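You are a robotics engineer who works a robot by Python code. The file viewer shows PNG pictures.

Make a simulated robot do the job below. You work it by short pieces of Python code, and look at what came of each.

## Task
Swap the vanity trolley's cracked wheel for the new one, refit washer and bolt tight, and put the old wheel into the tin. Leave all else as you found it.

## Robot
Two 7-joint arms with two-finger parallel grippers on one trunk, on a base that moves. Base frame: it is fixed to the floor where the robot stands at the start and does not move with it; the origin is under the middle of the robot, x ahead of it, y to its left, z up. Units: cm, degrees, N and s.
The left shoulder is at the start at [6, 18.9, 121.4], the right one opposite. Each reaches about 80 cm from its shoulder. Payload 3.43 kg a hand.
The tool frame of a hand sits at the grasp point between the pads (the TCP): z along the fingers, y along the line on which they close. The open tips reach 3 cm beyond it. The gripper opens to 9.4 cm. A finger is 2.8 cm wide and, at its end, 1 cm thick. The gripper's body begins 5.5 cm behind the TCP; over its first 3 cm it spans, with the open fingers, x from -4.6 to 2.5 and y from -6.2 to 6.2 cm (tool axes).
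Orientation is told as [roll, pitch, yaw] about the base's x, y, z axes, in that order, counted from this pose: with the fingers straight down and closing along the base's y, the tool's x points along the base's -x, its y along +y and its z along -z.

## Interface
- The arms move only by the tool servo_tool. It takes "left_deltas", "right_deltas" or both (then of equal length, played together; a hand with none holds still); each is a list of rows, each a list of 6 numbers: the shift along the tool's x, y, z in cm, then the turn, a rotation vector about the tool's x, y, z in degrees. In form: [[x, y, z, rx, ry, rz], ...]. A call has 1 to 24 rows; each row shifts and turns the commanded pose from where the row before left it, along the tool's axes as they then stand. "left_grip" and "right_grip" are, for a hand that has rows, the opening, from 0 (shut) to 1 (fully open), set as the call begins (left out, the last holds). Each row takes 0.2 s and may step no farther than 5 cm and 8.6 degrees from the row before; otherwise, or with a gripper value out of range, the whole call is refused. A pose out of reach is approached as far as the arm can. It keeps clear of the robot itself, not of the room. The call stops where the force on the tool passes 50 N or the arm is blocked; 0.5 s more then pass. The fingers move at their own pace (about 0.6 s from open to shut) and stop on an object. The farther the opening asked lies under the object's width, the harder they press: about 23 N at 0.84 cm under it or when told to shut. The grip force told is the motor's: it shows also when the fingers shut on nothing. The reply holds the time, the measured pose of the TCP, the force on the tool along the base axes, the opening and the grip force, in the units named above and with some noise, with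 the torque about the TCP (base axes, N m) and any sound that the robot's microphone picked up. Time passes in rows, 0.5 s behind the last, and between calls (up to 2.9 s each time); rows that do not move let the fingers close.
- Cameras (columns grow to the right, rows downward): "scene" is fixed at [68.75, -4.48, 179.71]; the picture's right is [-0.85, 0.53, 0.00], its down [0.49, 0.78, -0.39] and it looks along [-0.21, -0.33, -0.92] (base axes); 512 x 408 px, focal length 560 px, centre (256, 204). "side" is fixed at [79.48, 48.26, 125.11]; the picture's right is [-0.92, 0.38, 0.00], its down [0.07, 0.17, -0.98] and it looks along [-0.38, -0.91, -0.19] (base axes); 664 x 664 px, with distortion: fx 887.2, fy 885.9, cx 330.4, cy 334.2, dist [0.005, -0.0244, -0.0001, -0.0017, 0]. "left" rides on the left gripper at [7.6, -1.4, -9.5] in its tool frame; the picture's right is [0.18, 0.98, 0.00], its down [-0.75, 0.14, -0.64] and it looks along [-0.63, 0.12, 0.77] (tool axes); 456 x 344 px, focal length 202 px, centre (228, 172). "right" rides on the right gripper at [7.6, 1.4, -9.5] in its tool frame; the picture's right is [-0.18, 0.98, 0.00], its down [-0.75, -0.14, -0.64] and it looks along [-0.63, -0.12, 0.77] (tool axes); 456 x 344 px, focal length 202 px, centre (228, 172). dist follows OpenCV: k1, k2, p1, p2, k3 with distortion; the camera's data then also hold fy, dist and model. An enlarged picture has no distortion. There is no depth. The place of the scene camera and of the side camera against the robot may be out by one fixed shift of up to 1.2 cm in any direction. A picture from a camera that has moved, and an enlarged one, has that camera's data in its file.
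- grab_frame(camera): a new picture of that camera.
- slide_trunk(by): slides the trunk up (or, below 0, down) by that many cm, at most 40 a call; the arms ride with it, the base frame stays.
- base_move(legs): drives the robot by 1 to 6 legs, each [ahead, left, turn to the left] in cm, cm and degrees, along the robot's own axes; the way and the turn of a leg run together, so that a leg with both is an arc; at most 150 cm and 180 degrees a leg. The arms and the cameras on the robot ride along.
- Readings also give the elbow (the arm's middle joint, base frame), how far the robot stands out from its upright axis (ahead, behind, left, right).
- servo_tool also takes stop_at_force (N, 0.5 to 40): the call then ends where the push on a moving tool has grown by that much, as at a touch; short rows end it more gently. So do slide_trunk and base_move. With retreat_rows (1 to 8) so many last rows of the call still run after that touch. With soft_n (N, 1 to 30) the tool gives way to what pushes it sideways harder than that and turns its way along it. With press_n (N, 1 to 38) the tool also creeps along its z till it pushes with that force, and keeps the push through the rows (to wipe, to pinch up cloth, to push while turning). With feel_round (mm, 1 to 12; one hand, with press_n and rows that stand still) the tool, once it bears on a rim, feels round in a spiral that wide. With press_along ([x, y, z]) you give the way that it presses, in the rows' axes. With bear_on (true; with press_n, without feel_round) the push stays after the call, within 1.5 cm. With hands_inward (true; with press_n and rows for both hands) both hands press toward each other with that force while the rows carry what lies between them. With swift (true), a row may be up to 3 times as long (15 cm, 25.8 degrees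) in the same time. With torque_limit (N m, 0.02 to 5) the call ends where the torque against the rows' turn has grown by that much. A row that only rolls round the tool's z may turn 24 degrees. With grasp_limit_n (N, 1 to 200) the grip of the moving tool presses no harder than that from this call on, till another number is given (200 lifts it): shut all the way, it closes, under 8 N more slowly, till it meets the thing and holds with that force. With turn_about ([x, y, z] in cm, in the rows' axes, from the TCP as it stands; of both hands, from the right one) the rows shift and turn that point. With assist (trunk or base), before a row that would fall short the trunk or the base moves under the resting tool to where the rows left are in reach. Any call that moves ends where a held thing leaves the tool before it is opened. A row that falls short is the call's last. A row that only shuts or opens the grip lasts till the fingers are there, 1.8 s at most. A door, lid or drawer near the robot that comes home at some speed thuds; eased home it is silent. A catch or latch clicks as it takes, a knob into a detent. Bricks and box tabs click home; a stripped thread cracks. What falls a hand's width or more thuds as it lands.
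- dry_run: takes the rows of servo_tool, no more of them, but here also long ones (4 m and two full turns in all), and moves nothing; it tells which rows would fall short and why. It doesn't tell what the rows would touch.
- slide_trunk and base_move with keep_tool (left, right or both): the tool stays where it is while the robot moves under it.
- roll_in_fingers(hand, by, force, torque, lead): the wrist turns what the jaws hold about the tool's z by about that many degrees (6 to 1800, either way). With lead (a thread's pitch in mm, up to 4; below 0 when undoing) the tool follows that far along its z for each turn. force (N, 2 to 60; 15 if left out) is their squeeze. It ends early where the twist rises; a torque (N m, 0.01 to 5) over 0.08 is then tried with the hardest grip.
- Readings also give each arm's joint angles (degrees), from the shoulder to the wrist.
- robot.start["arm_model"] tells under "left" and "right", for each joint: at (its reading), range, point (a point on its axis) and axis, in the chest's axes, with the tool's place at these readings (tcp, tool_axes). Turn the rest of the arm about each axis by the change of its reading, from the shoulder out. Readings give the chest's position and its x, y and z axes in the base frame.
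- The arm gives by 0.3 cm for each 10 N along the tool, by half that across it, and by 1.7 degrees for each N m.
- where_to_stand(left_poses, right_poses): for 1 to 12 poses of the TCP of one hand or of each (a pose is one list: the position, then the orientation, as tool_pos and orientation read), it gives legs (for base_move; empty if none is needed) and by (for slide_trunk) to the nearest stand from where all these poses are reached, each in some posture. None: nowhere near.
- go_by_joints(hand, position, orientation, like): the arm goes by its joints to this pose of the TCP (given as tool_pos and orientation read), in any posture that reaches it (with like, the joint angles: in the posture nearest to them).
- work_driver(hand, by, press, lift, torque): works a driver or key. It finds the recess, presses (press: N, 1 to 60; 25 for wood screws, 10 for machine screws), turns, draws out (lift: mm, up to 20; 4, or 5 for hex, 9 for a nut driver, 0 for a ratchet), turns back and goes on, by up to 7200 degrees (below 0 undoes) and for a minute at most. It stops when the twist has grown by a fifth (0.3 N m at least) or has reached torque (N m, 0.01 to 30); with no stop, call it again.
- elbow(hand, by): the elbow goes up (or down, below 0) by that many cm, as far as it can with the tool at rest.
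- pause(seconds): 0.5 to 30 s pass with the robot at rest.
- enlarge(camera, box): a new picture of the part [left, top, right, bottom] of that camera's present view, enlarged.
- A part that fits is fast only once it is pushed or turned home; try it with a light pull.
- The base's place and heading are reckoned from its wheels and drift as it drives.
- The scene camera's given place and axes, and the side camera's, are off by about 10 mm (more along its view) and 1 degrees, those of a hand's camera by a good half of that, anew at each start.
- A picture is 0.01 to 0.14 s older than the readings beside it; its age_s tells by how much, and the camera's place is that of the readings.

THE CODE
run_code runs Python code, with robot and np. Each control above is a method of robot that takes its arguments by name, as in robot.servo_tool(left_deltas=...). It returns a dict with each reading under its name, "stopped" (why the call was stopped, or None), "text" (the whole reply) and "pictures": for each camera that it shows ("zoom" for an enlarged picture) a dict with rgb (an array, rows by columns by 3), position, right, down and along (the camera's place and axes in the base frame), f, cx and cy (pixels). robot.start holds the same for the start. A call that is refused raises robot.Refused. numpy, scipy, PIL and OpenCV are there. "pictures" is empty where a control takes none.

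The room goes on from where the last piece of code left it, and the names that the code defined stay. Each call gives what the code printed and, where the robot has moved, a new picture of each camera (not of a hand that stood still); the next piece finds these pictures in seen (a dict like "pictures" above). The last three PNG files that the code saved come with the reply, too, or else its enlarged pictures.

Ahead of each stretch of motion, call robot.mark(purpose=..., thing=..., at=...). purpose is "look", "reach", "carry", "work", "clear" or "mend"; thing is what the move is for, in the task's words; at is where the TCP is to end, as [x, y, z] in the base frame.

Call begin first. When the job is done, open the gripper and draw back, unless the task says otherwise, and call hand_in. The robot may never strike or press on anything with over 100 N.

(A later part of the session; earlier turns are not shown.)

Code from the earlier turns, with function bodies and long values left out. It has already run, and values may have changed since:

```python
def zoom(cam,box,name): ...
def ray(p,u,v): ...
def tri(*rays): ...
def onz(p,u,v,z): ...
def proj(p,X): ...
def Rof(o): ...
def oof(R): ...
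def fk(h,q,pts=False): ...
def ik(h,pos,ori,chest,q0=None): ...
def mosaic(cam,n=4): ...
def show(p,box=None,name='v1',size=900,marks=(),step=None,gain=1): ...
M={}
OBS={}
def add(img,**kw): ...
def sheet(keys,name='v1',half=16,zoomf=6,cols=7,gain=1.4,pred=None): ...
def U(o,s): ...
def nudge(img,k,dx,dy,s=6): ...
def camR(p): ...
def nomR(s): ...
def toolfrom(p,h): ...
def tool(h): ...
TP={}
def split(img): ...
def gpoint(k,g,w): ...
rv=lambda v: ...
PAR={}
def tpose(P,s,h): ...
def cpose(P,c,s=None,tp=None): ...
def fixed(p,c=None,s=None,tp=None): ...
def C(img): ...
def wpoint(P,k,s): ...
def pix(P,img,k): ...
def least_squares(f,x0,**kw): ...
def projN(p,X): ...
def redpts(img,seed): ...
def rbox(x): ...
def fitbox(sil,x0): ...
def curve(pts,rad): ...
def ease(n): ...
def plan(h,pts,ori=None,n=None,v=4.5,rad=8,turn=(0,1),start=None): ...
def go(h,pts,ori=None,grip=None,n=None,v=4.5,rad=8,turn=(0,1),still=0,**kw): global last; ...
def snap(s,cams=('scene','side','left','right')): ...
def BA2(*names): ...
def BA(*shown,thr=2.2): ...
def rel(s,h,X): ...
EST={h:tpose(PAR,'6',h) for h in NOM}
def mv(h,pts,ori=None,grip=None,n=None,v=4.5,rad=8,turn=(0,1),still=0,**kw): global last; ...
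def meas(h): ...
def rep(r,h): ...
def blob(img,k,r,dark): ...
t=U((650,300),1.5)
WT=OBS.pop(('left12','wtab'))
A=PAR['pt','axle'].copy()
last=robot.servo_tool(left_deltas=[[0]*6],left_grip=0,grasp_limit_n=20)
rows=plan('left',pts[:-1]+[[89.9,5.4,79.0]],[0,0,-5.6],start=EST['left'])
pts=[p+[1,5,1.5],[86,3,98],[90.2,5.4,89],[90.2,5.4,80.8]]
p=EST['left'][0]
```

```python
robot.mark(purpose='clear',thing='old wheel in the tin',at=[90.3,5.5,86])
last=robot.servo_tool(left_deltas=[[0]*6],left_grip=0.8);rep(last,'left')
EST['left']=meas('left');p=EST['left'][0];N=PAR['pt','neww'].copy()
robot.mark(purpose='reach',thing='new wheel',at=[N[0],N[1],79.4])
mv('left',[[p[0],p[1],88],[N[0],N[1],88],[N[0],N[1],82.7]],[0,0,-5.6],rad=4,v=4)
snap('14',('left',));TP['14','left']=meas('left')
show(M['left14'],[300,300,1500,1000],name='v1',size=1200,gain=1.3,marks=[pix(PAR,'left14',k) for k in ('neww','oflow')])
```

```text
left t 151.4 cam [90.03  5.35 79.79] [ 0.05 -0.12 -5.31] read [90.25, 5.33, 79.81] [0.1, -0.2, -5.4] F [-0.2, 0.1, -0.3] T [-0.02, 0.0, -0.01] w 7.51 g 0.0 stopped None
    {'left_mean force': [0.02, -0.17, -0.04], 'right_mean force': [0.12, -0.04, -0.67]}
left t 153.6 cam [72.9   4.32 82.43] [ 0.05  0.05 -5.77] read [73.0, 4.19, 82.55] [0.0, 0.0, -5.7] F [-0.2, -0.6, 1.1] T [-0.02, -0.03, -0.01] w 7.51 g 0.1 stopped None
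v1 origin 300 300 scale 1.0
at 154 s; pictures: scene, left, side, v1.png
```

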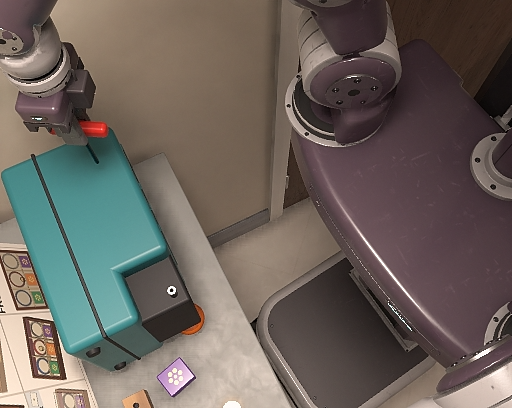

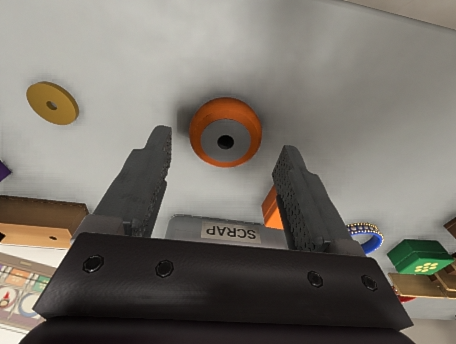

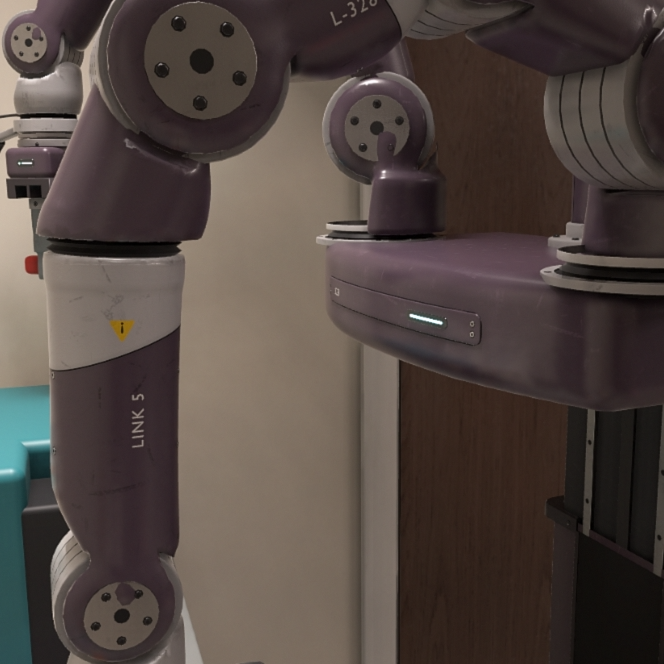

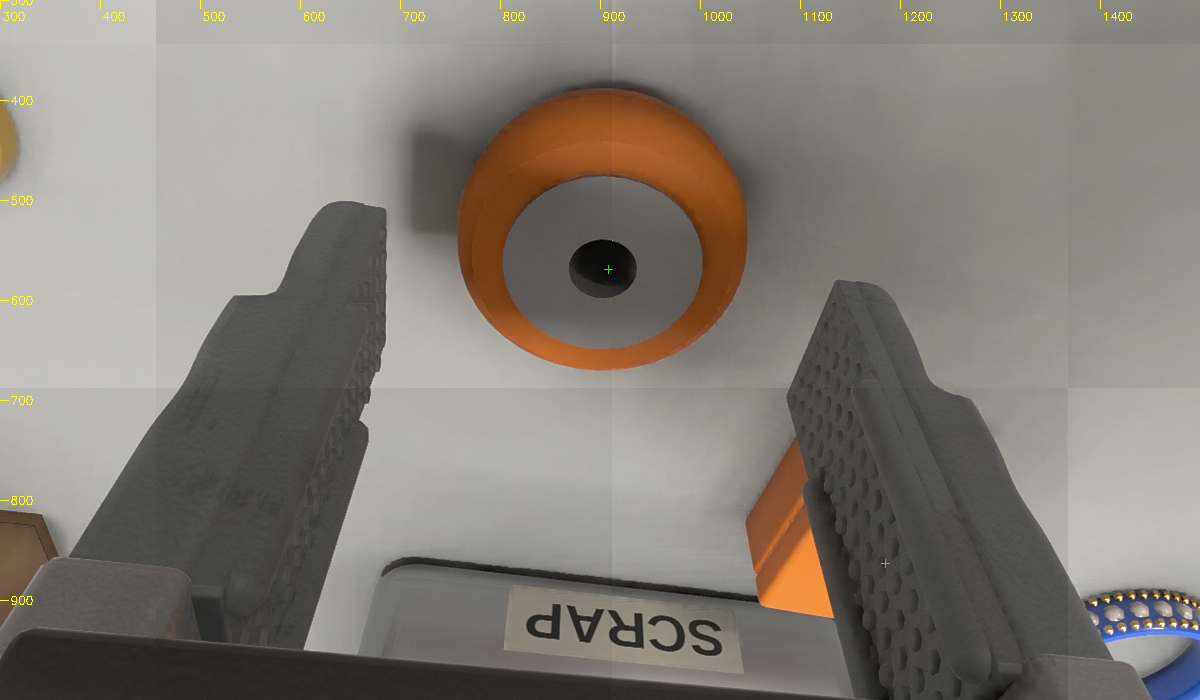

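```python
add('left14',neww=(903,568.5),wtab=(52*4,105.3*4));add('left12',wtab=WT)
BA('axle','neww','wtab')
EST['left']=tpose(PAR,'14','left');N=PAR['pt','neww'].copy();rel('14','left',N)
mv('left',[[N[0],N[1],79.4]],[0,0,-5.6],v=1.6)
last=robot.servo_tool(left_deltas=[[0]*6],left_grip=0,grasp_limit_n=200);rep(last,'left')
NEWGRIP=meas('left');zn=zoom('left',[160,100,300,205],'z1')
```

```text
cost 48.8 n 195
axle [ 70.11 -26.31  99.67]
neww [72.9   4.3  78.17]
wtab [71.76 -8.85 76.42]
  res right1 R_pad_mp [-0.79 -4.  ]
  res right0 tcorner [-4.37  0.52]
  res side0 L_pad_mm [-1.71 -1.42]
  res right6 bolt2 [0.39 2.45]
true tool [72.96  4.33 82.5 ] [ 0.03  0.02 -5.73] target-tool (base) [-0.06 -0.03 -4.33] (tool) [ 0.05 -0.03  4.33]
left t 154.4 cam [72.86  4.32 79.58] [-0.02  0.02 -5.8 ] read [72.95, 4.43, 79.6] [0.1, -0.1, -5.9] F [-1.0, -1.0, 0.1] T [0.0, 0.02, 0.02] w 7.51 g 0.0 stopped None
left t 155.3 cam [72.84  4.21 79.64] [-0.02  0.15 -5.88] read [72.99, 4.41, 79.58] [0.1, 0.0, -5.9] F [-0.2, -0.4, -0.1] T [0.02, -0.02, 0.0] w 5.71 g 22.5 stopped None
    {'left_mean force': [0.09, -0.15, 0.26], 'right_mean force': [0.02, -0.17, -0.53]}
at 155 s; pictures: scene, left, side, z1.png
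```

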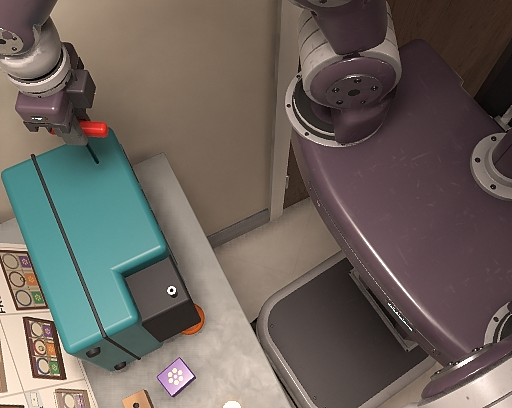

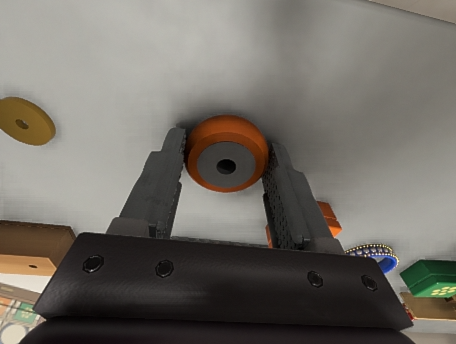

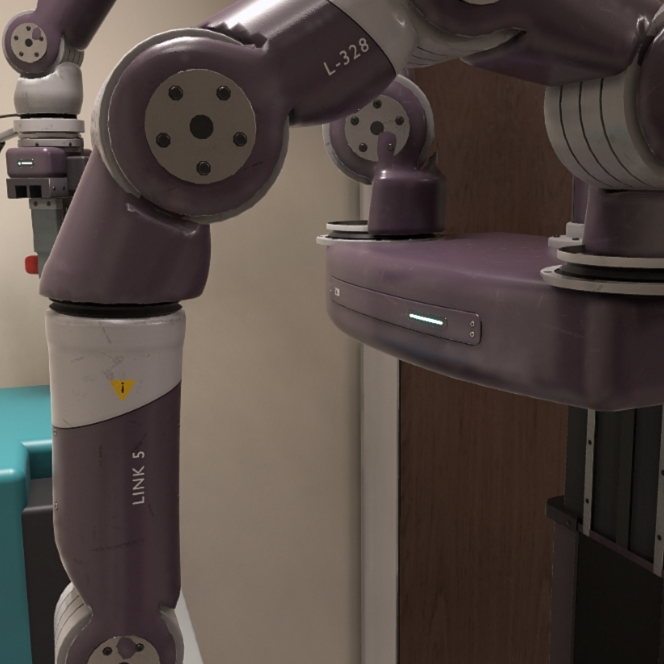

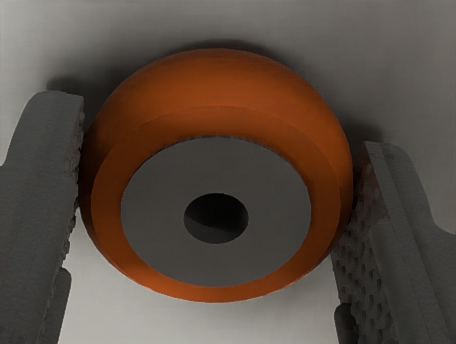

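```python
EST['left']=meas('left');p=EST['left'][0];A=PAR['pt','axle'].copy()
robot.mark(purpose='carry',thing='new wheel',at=[A[0],A[1],100.9])
mv('left',[p+[0,0,9],[71,-13,108.5],[A[0],A[1],108.5],[A[0],A[1],104.2]],[0,0,-5.6],rad=6)
snap('15',('side','left','right','scene'));TP['15','left']=meas('left')
show(M['left15'],[650,250,1750,850],name='v1',size=1320,gain=1.5,marks=[pix(PAR,'left15',k) for k in ('wtab','oflow','pflow')])
show(M['side15'],[50,1300,700,2100],name='v3',size=1200,gain=1.5,marks=[pix(PAR,'side15',k) for k in ('L_fs_mp','L_fs_pp','axle')])
show(M['right15'],[250,520,700,950],name='v2',size=1125,gain=1.5,marks=[pix(PAR,'right15',k) for k in ('axle','oflow','L_bs_m0','L_bs_m1','L_fs_mm','L_fs_pm')])
```

```text
left t 158.5 cam [ 70.05 -26.39 104.15] [-0.24  0.06 -5.31] read [70.31, -26.3, 104.27] [-0.3, 0.0, -5.4] F [0.8, -0.1, -0.4] T [0.03, 0.01, 0.0] w 5.71 g 22.7 stopped None
v1 origin 650 250 scale 1.2
v3 origin 50 1300 scale 1.5
v2 origin 250 520 scale 2.5
at 159 s; pictures: scene, left, side, v1.png, v3.png, v2.png
```

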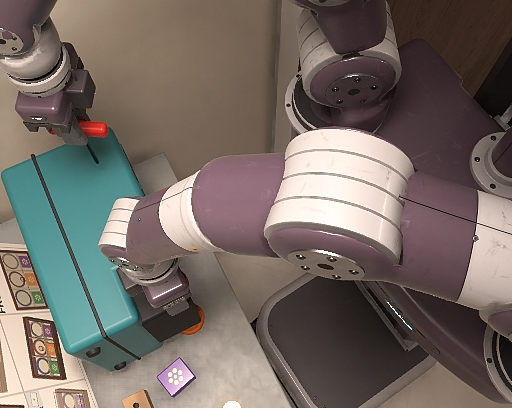

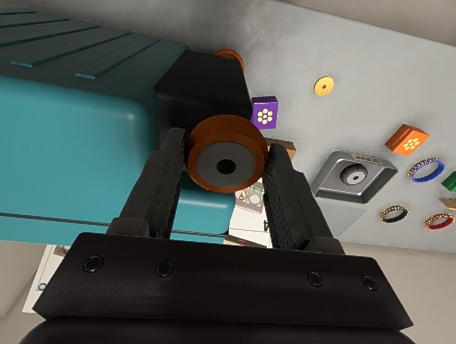

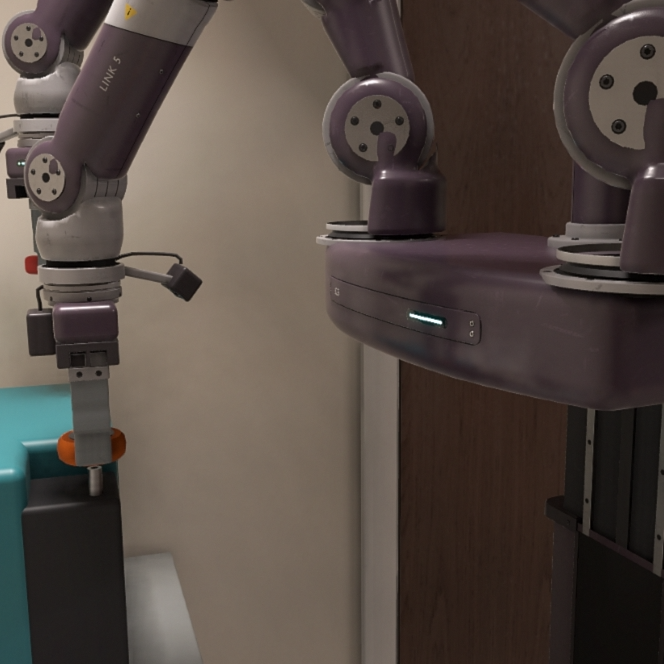

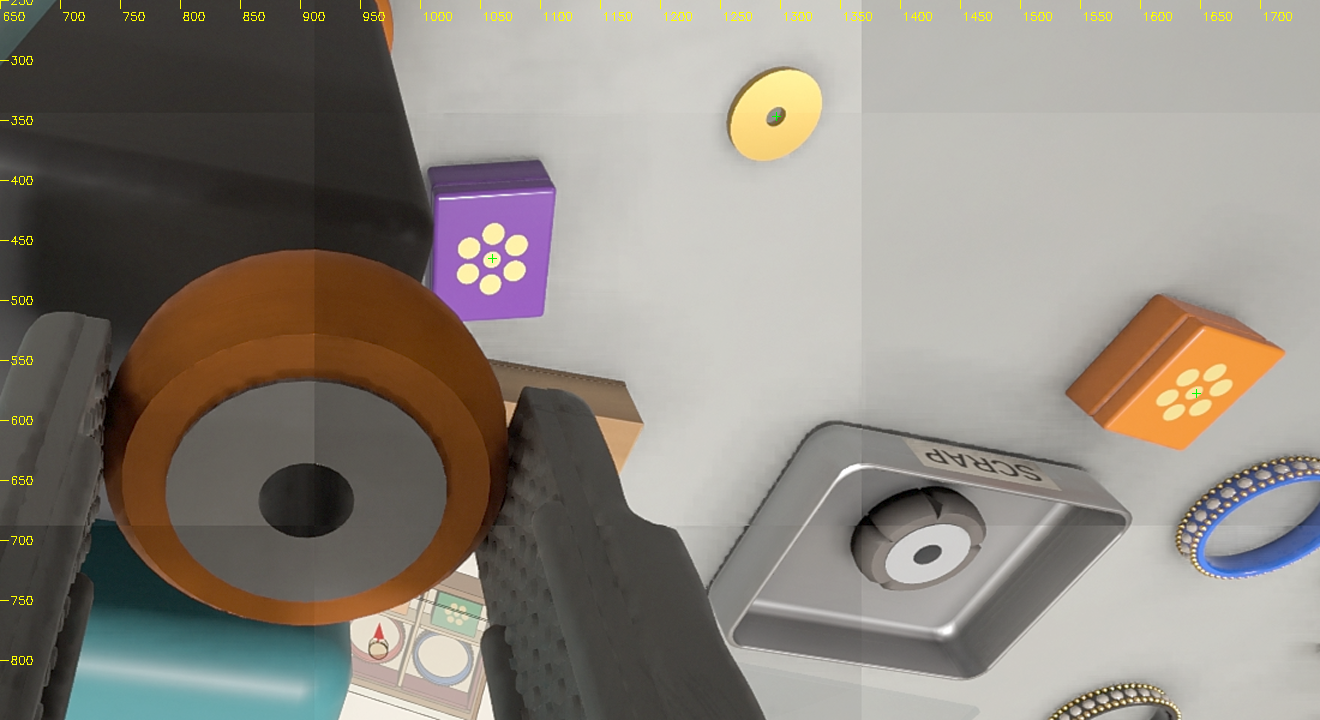

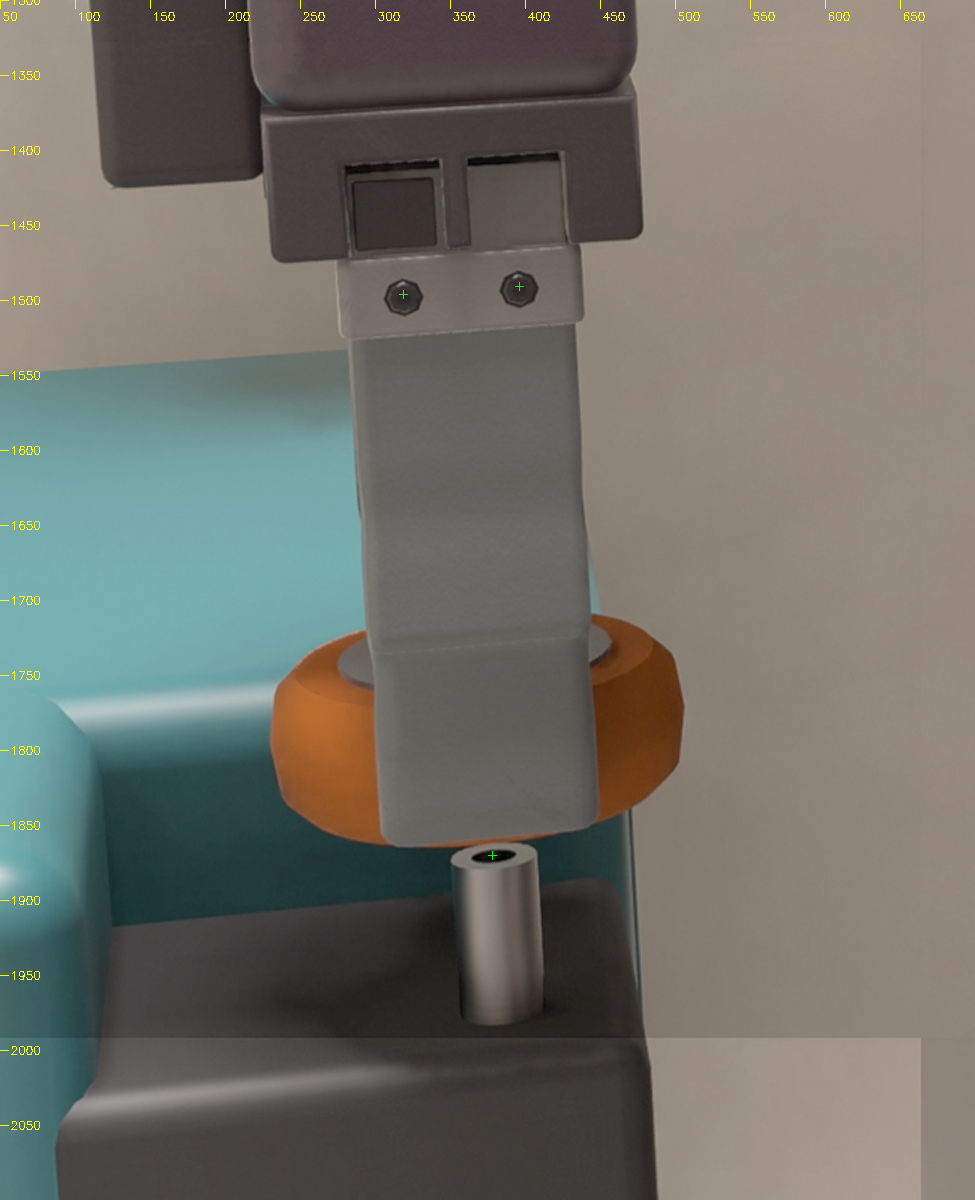

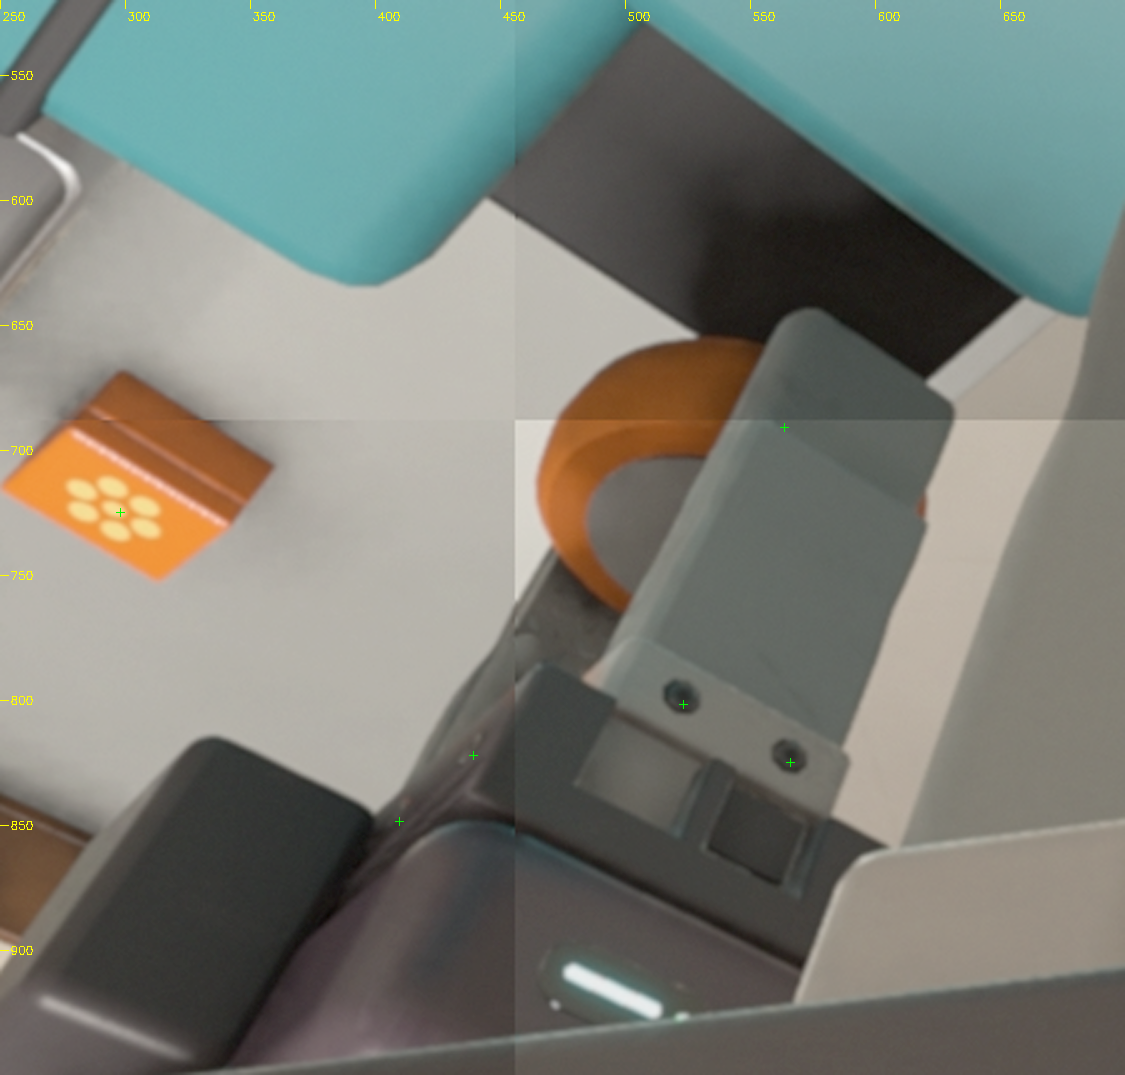

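```python
t=U((50,1300),1.5);add('side15',L_fs_mp=t(403.5,297.5),L_fs_pp=t(519.5,289.5),axle=t(493.5,856),l_hub=t(474.5,653.5))
t=U((650,250),1.2);add('left15',l_hub=t(306.5,501.5),pflow=t(492,259.5),wtab=t(776,116.5),oflow=t(1194.5,392.5),blkNL=t(644,423))
t=U((250,520),2.5);add('right15',L_fs_mm=t(681,696.5),L_fs_pm=t(789,755.5),oflow=t(114,509.5),pdot=OBS['right6','pdot'],gflow=OBS['right6','gflow'])
blob('right15','pdot',10,True);blob('right15','gflow',8,False)
BA('axle','l_hub')
EST['left']=tpose(PAR,'15','left');A=PAR['pt','axle'].copy();rel('15','left',A)
print('hub-axle',wpoint(PAR,'l_hub','15')-A)
```

```text
cost 51.0 n 209
axle [ 70.11 -26.31  99.68]
l_hub [-0.03  0.01  1.43]
  res right1 R_pad_mp [-0.88 -3.91]
  res right0 tcorner [-4.43  0.57]
  res right6 bolt2 [0.36 2.64]
true tool [ 70.17 -26.35 104.17] [-0.2   0.03 -5.37] target-tool (base) [-0.06  0.03 -4.49] (tool) [0.06 0.04 4.49]
hub-axle [ 0.1  -0.03  3.06]
at 159 s; pictures: none, as the robot has not moved
```

```python
p=EST['left'][0];q=p[:2]+[-.12,.03]
mv('left',[[*q,103.7],[*q,100.6]],[0,0,-5.4],v=.45,rad=.2,stop_at_force=4)
z=zoom('left',[160,100,300,205],'z1');z=zoom('side',[40,410,150,520],'z2')
```

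```text
left t 160.9 cam [ 70.1  -26.36 101.13] [-0.   -0.03 -5.28] read [70.12, -26.38, 101.12] [0.0, -0.1, -5.4] F [3.2, 0.2, -1.3] T [-0.01, -0.02, 0.02] w 5.71 g 22.8 stopped stopped in row 9 (left hand): the force on the tool changed by as much as was asked; the commanded pose now lies on the row's line, as far along as the tool got
    {'stopped in row 9 (left hand)': "the force on the tool changed by as much as was asked; the commanded pose now lies on the row's line, as far along as the tool got"}
at 161 s; pictures: scene, left, side, z1.png, z2.png
```

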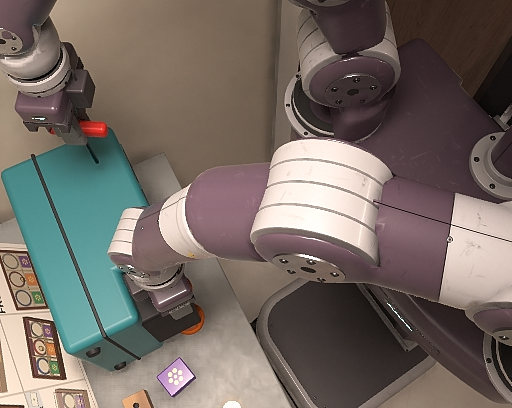

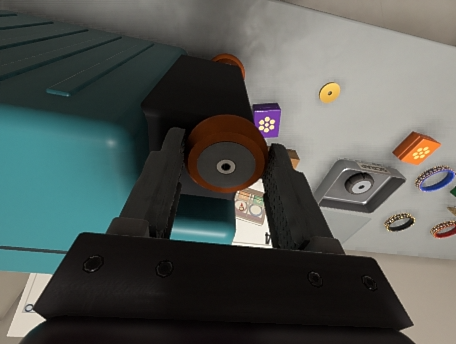

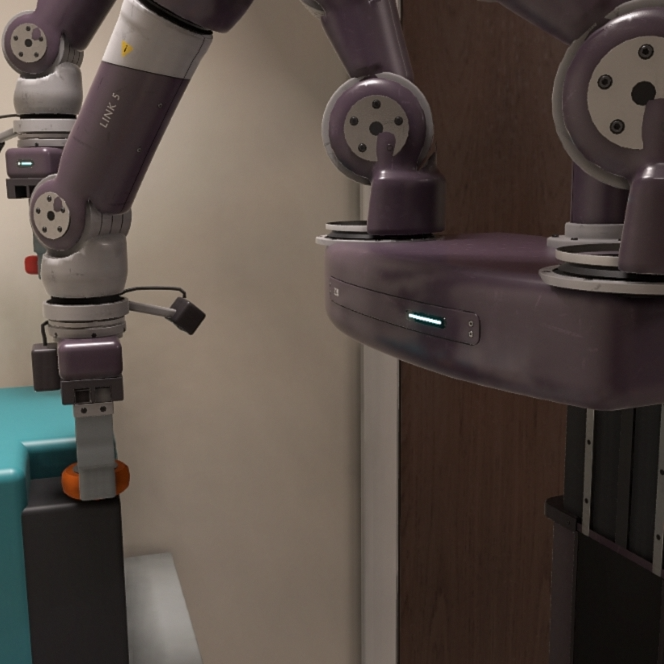

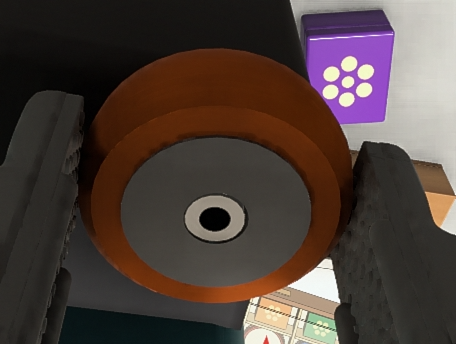

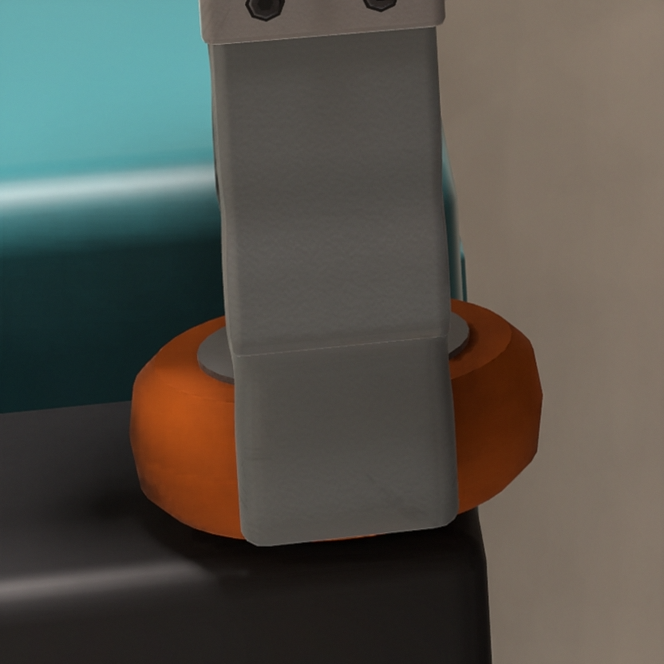

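```python
p=EST['left'][0]
robot.mark(purpose='work',thing='new wheel',at=[70.15,-26.35,100.85])
mv('left',[p+[.05,0,-.27]],n=1)
z=zoom('left',[160,100,300,205],'z1')
robot.mark(purpose='clear',thing='new wheel',at=[70.15,-26.35,106])
last=robot.servo_tool(left_deltas=[[0]*6],left_grip=0.76);rep(last,'left')
z=zoom('left',[160,100,300,205],'z2');z=zoom('side',[40,410,150,520],'z3')
```

```text
left t 161.5 cam [ 70.06 -26.3  100.98] [-0.05  0.03 -5.34] read [70.11, -26.18, 100.99] [0.0, 0.0, -5.4] F [0.2, -1.2, -1.4] T [-0.03, 0.0, 0.02] w 5.71 g 23.4 stopped None
left t 162.7 cam [ 70.11 -26.2  100.92] [ 0.46 -0.14 -5.33] read [70.13, -26.16, 101.0] [0.5, -0.2, -5.4] F [-0.3, -0.7, 0.4] T [0.0, 0.0, 0.03] w 7.09 g 0.0 stopped None
    {'left_mean force': [0.07, -0.06, -0.12], 'right_mean force': [-0.02, 0.13, -0.32]}
at 163 s; pictures: scene, left, side, z1.png, z2.png, z3.png
```

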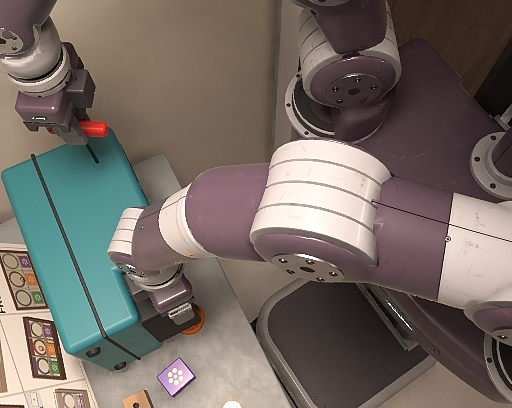

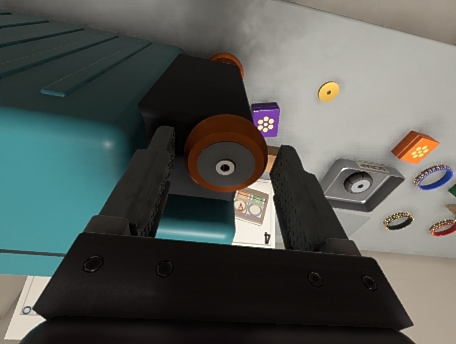

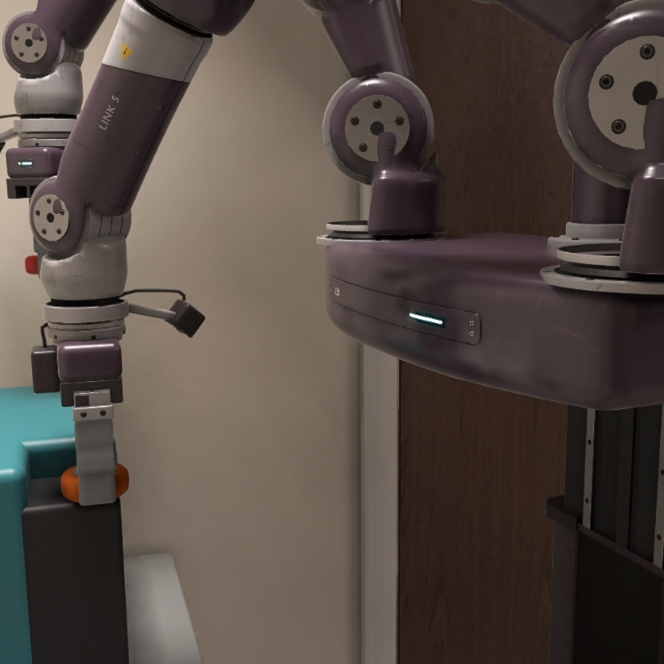

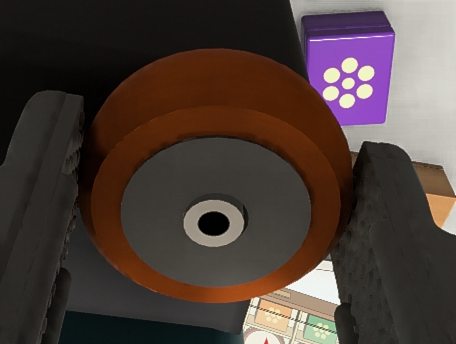

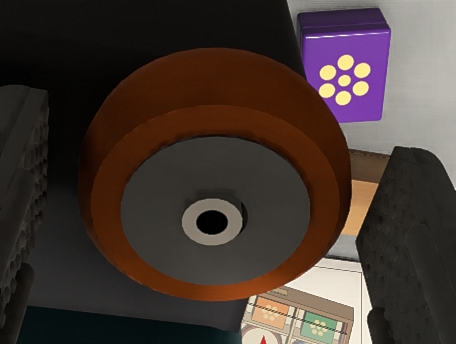

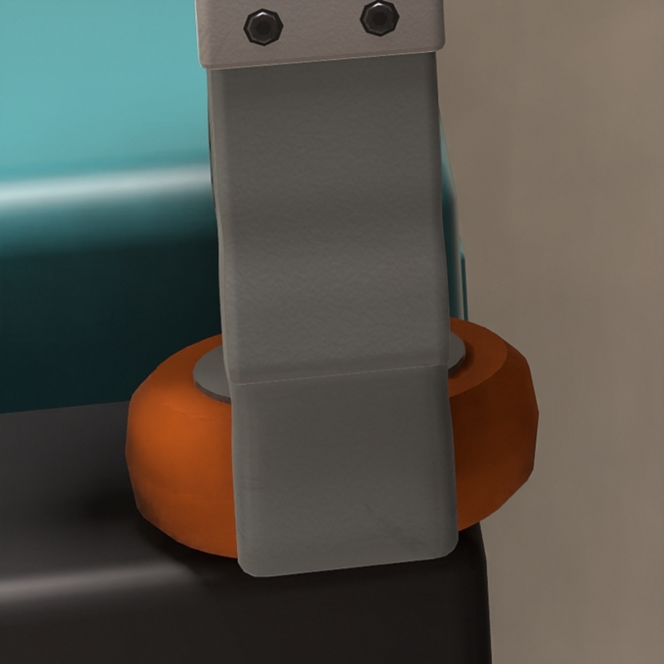

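```python
EST['left']=meas('left');p=EST['left'][0];Wt=PAR['pt','wtab'].copy()
robot.mark(purpose='reach',thing='washer',at=[Wt[0],Wt[1],78.95])
mv('left',[p+[0,0,7],[71.2,-12,107],[Wt[0],Wt[1],93],[Wt[0],Wt[1],81.3]],[0,0,-5.6],rad=6)
snap('16',('left',));TP['16','left']=meas('left')
show(M['left16'],[200,350,1824,1050],name='v1',size=1624,gain=1.3,marks=[pix(PAR,'left16',k) for k in ('wtab','oflow','pflow')])
```

```text
left t 165.5 cam [71.78 -8.87 81.01] [-0.13 -0.01 -5.29] read [71.77, -8.83, 81.17] [-0.1, 0.0, -5.5] F [-0.4, 0.0, 0.1] T [0.02, 0.01, 0.04] w 7.09 g 0.1 stopped None
v1 origin 200 350 scale 1.0
at 166 s; pictures: scene, left, side, v1.png
```

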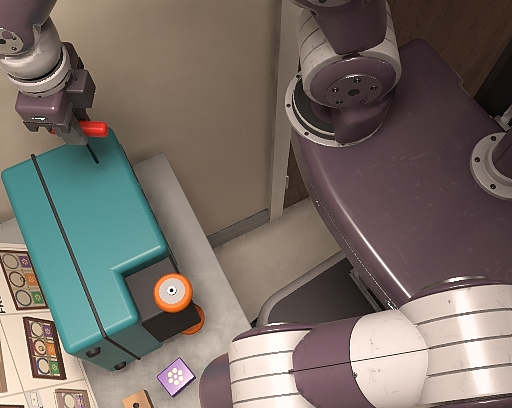

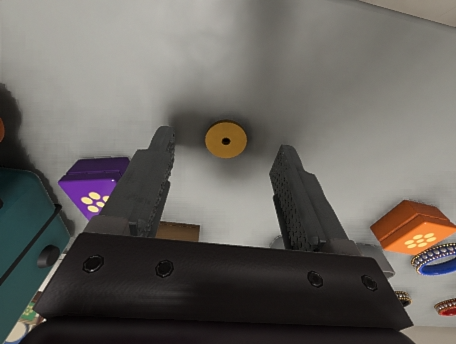

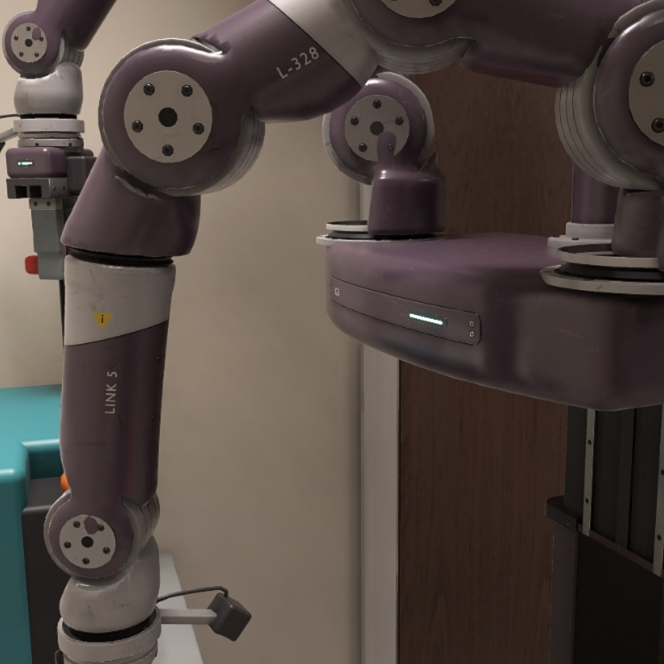

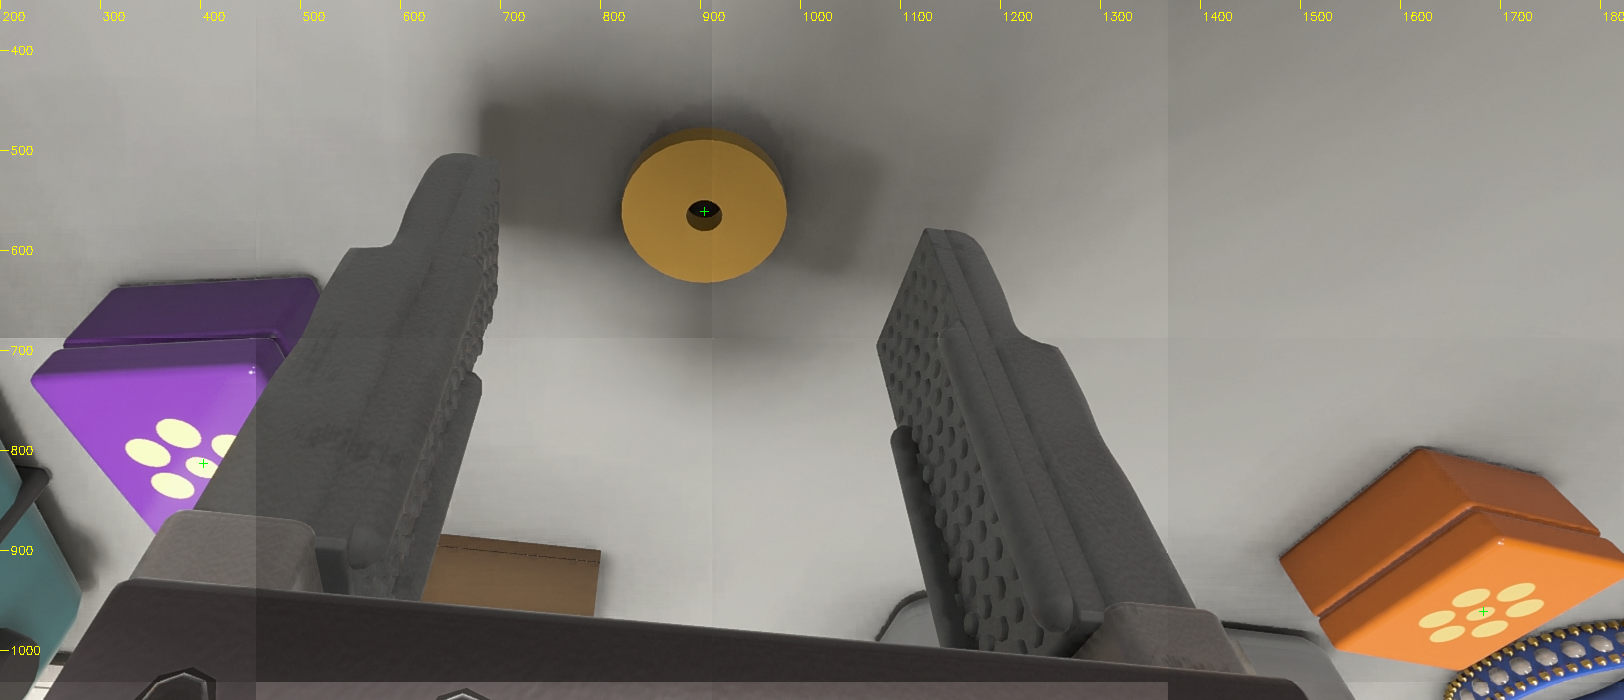

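```python
add('left16',wtab=(904.3,565.8),oflow=(1681,963),pflow=(403,817.5))
BA('wtab')
EST['left']=tpose(PAR,'16','left');Wt=PAR['pt','wtab'].copy();rel('16','left',Wt)
mv('left',[[Wt[0],Wt[1],78.97]],[0,0,-5.5],v=.6,grip=.45,stop_at_force=3)
z=zoom('left',[180,115,280,190],'z2')
last=robot.servo_tool(left_deltas=[[0]*6],left_grip=0,grasp_limit_n=15);rep(last,'left')
z=zoom('left',[180,115,280,190],'z1')
```

```text
cost 51.4 n 212
wtab [71.77 -8.84 76.43]
  res right1 R_pad_mp [-0.88 -3.92]
  res right0 tcorner [-4.44  0.55]
  res right6 bolt2 [0.35 2.65]
true tool [71.7  -8.84 81.07] [-0.09 -0.   -5.4 ] target-tool (base) [ 0.07  0.   -4.64] (tool) [-0.07  0.01  4.64]
left t 167.2 cam [71.77 -9.02 79.04] [ 0.04  0.11 -5.39] read [71.78, -8.92, 79.12] [0.0, 0.0, -5.5] F [-0.3, 0.2, 0.3] T [-0.04, -0.02, -0.02] w 4.22 g 0.1 stopped None
left t 168.2 cam [71.68 -8.98 79.28] [ 0.05  0.03 -5.84] read [71.76, -8.87, 79.14] [0.1, 0.0, -6.0] F [-0.2, 0.5, 0.5] T [0.03, 0.02, 0.03] w 3.09 g 13.5 stopped None
    {'left_mean force': [0.13, -0.02, 0.35], 'right_mean force': [0.21, 0.24, -0.49]}
at 168 s; pictures: scene, left, side, z2.png, z1.png
```

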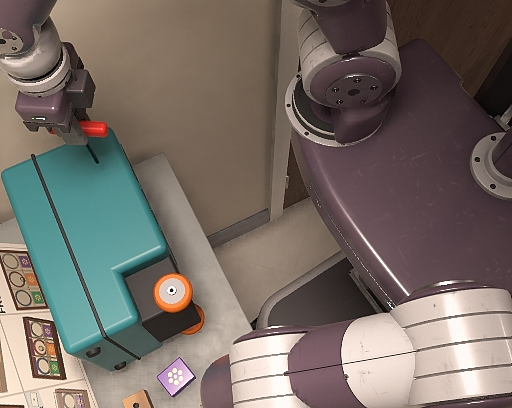

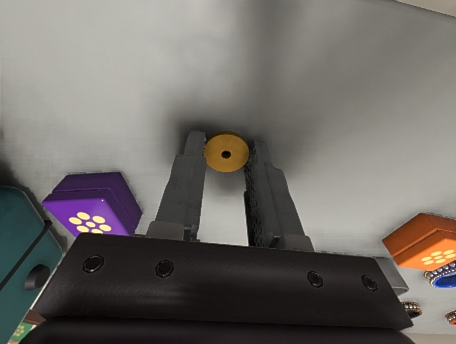

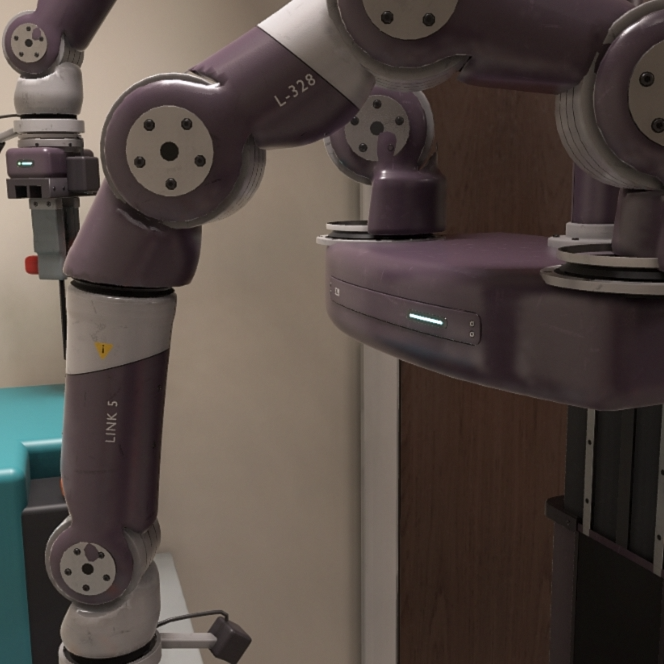

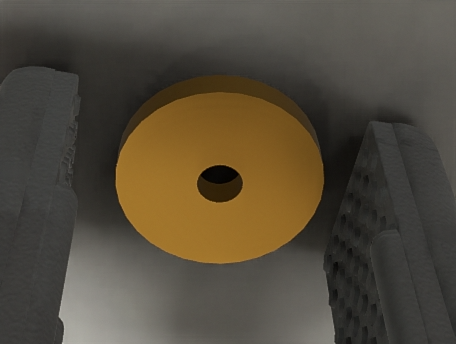

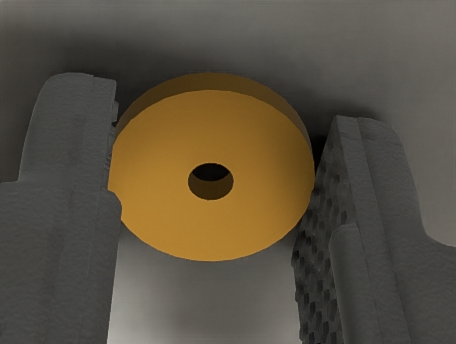

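```python
EST['left']=meas('left');p=EST['left'][0];A=PAR['pt','axle'].copy()
robot.mark(purpose='carry',thing='washer',at=[A[0],A[1],102.9])
mv('left',[p+[0,-.5,14],[71,-13,107.5],[A[0],A[1],107.5],[A[0],A[1],103.6]],[0,0,-5.6],rad=6)
snap('17',('side','left','right'));TP['17','left']=meas('left')
show(M['left17'],[650,350,1250,800],name='v1',size=1200,gain=1.5,marks=[pix(PAR,'left17',k) for k in ('pflow','keyhole','blkNL','axle')])
show(M['side17'],[200,1450,600,2050],name='v3',size=1200,gain=1.5,marks=[pix(PAR,'side17',k) for k in ('L_fs_mp','L_fs_pp','axle')])
show(M['right17'],[250,520,700,950],name='v2',size=1125,gain=1.5,marks=[pix(PAR,'right17',k) for k in ('axle','oflow','L_fs_mm','L_fs_pm')])
```

```text
left t 171.0 cam [ 70.19 -26.31 103.66] [-0.44  0.15 -5.56] read [70.42, -26.24, 103.65] [-0.3, 0.1, -5.5] F [0.7, -0.8, -1.4] T [0.03, 0.0, -0.01] w 3.09 g 13.6 stopped None
v1 origin 650 350 scale 2.0
v3 origin 200 1450 scale 2.0
v2 origin 250 520 scale 2.5
at 171 s; pictures: scene, left, side, v1.png, v3.png, v2.png
```

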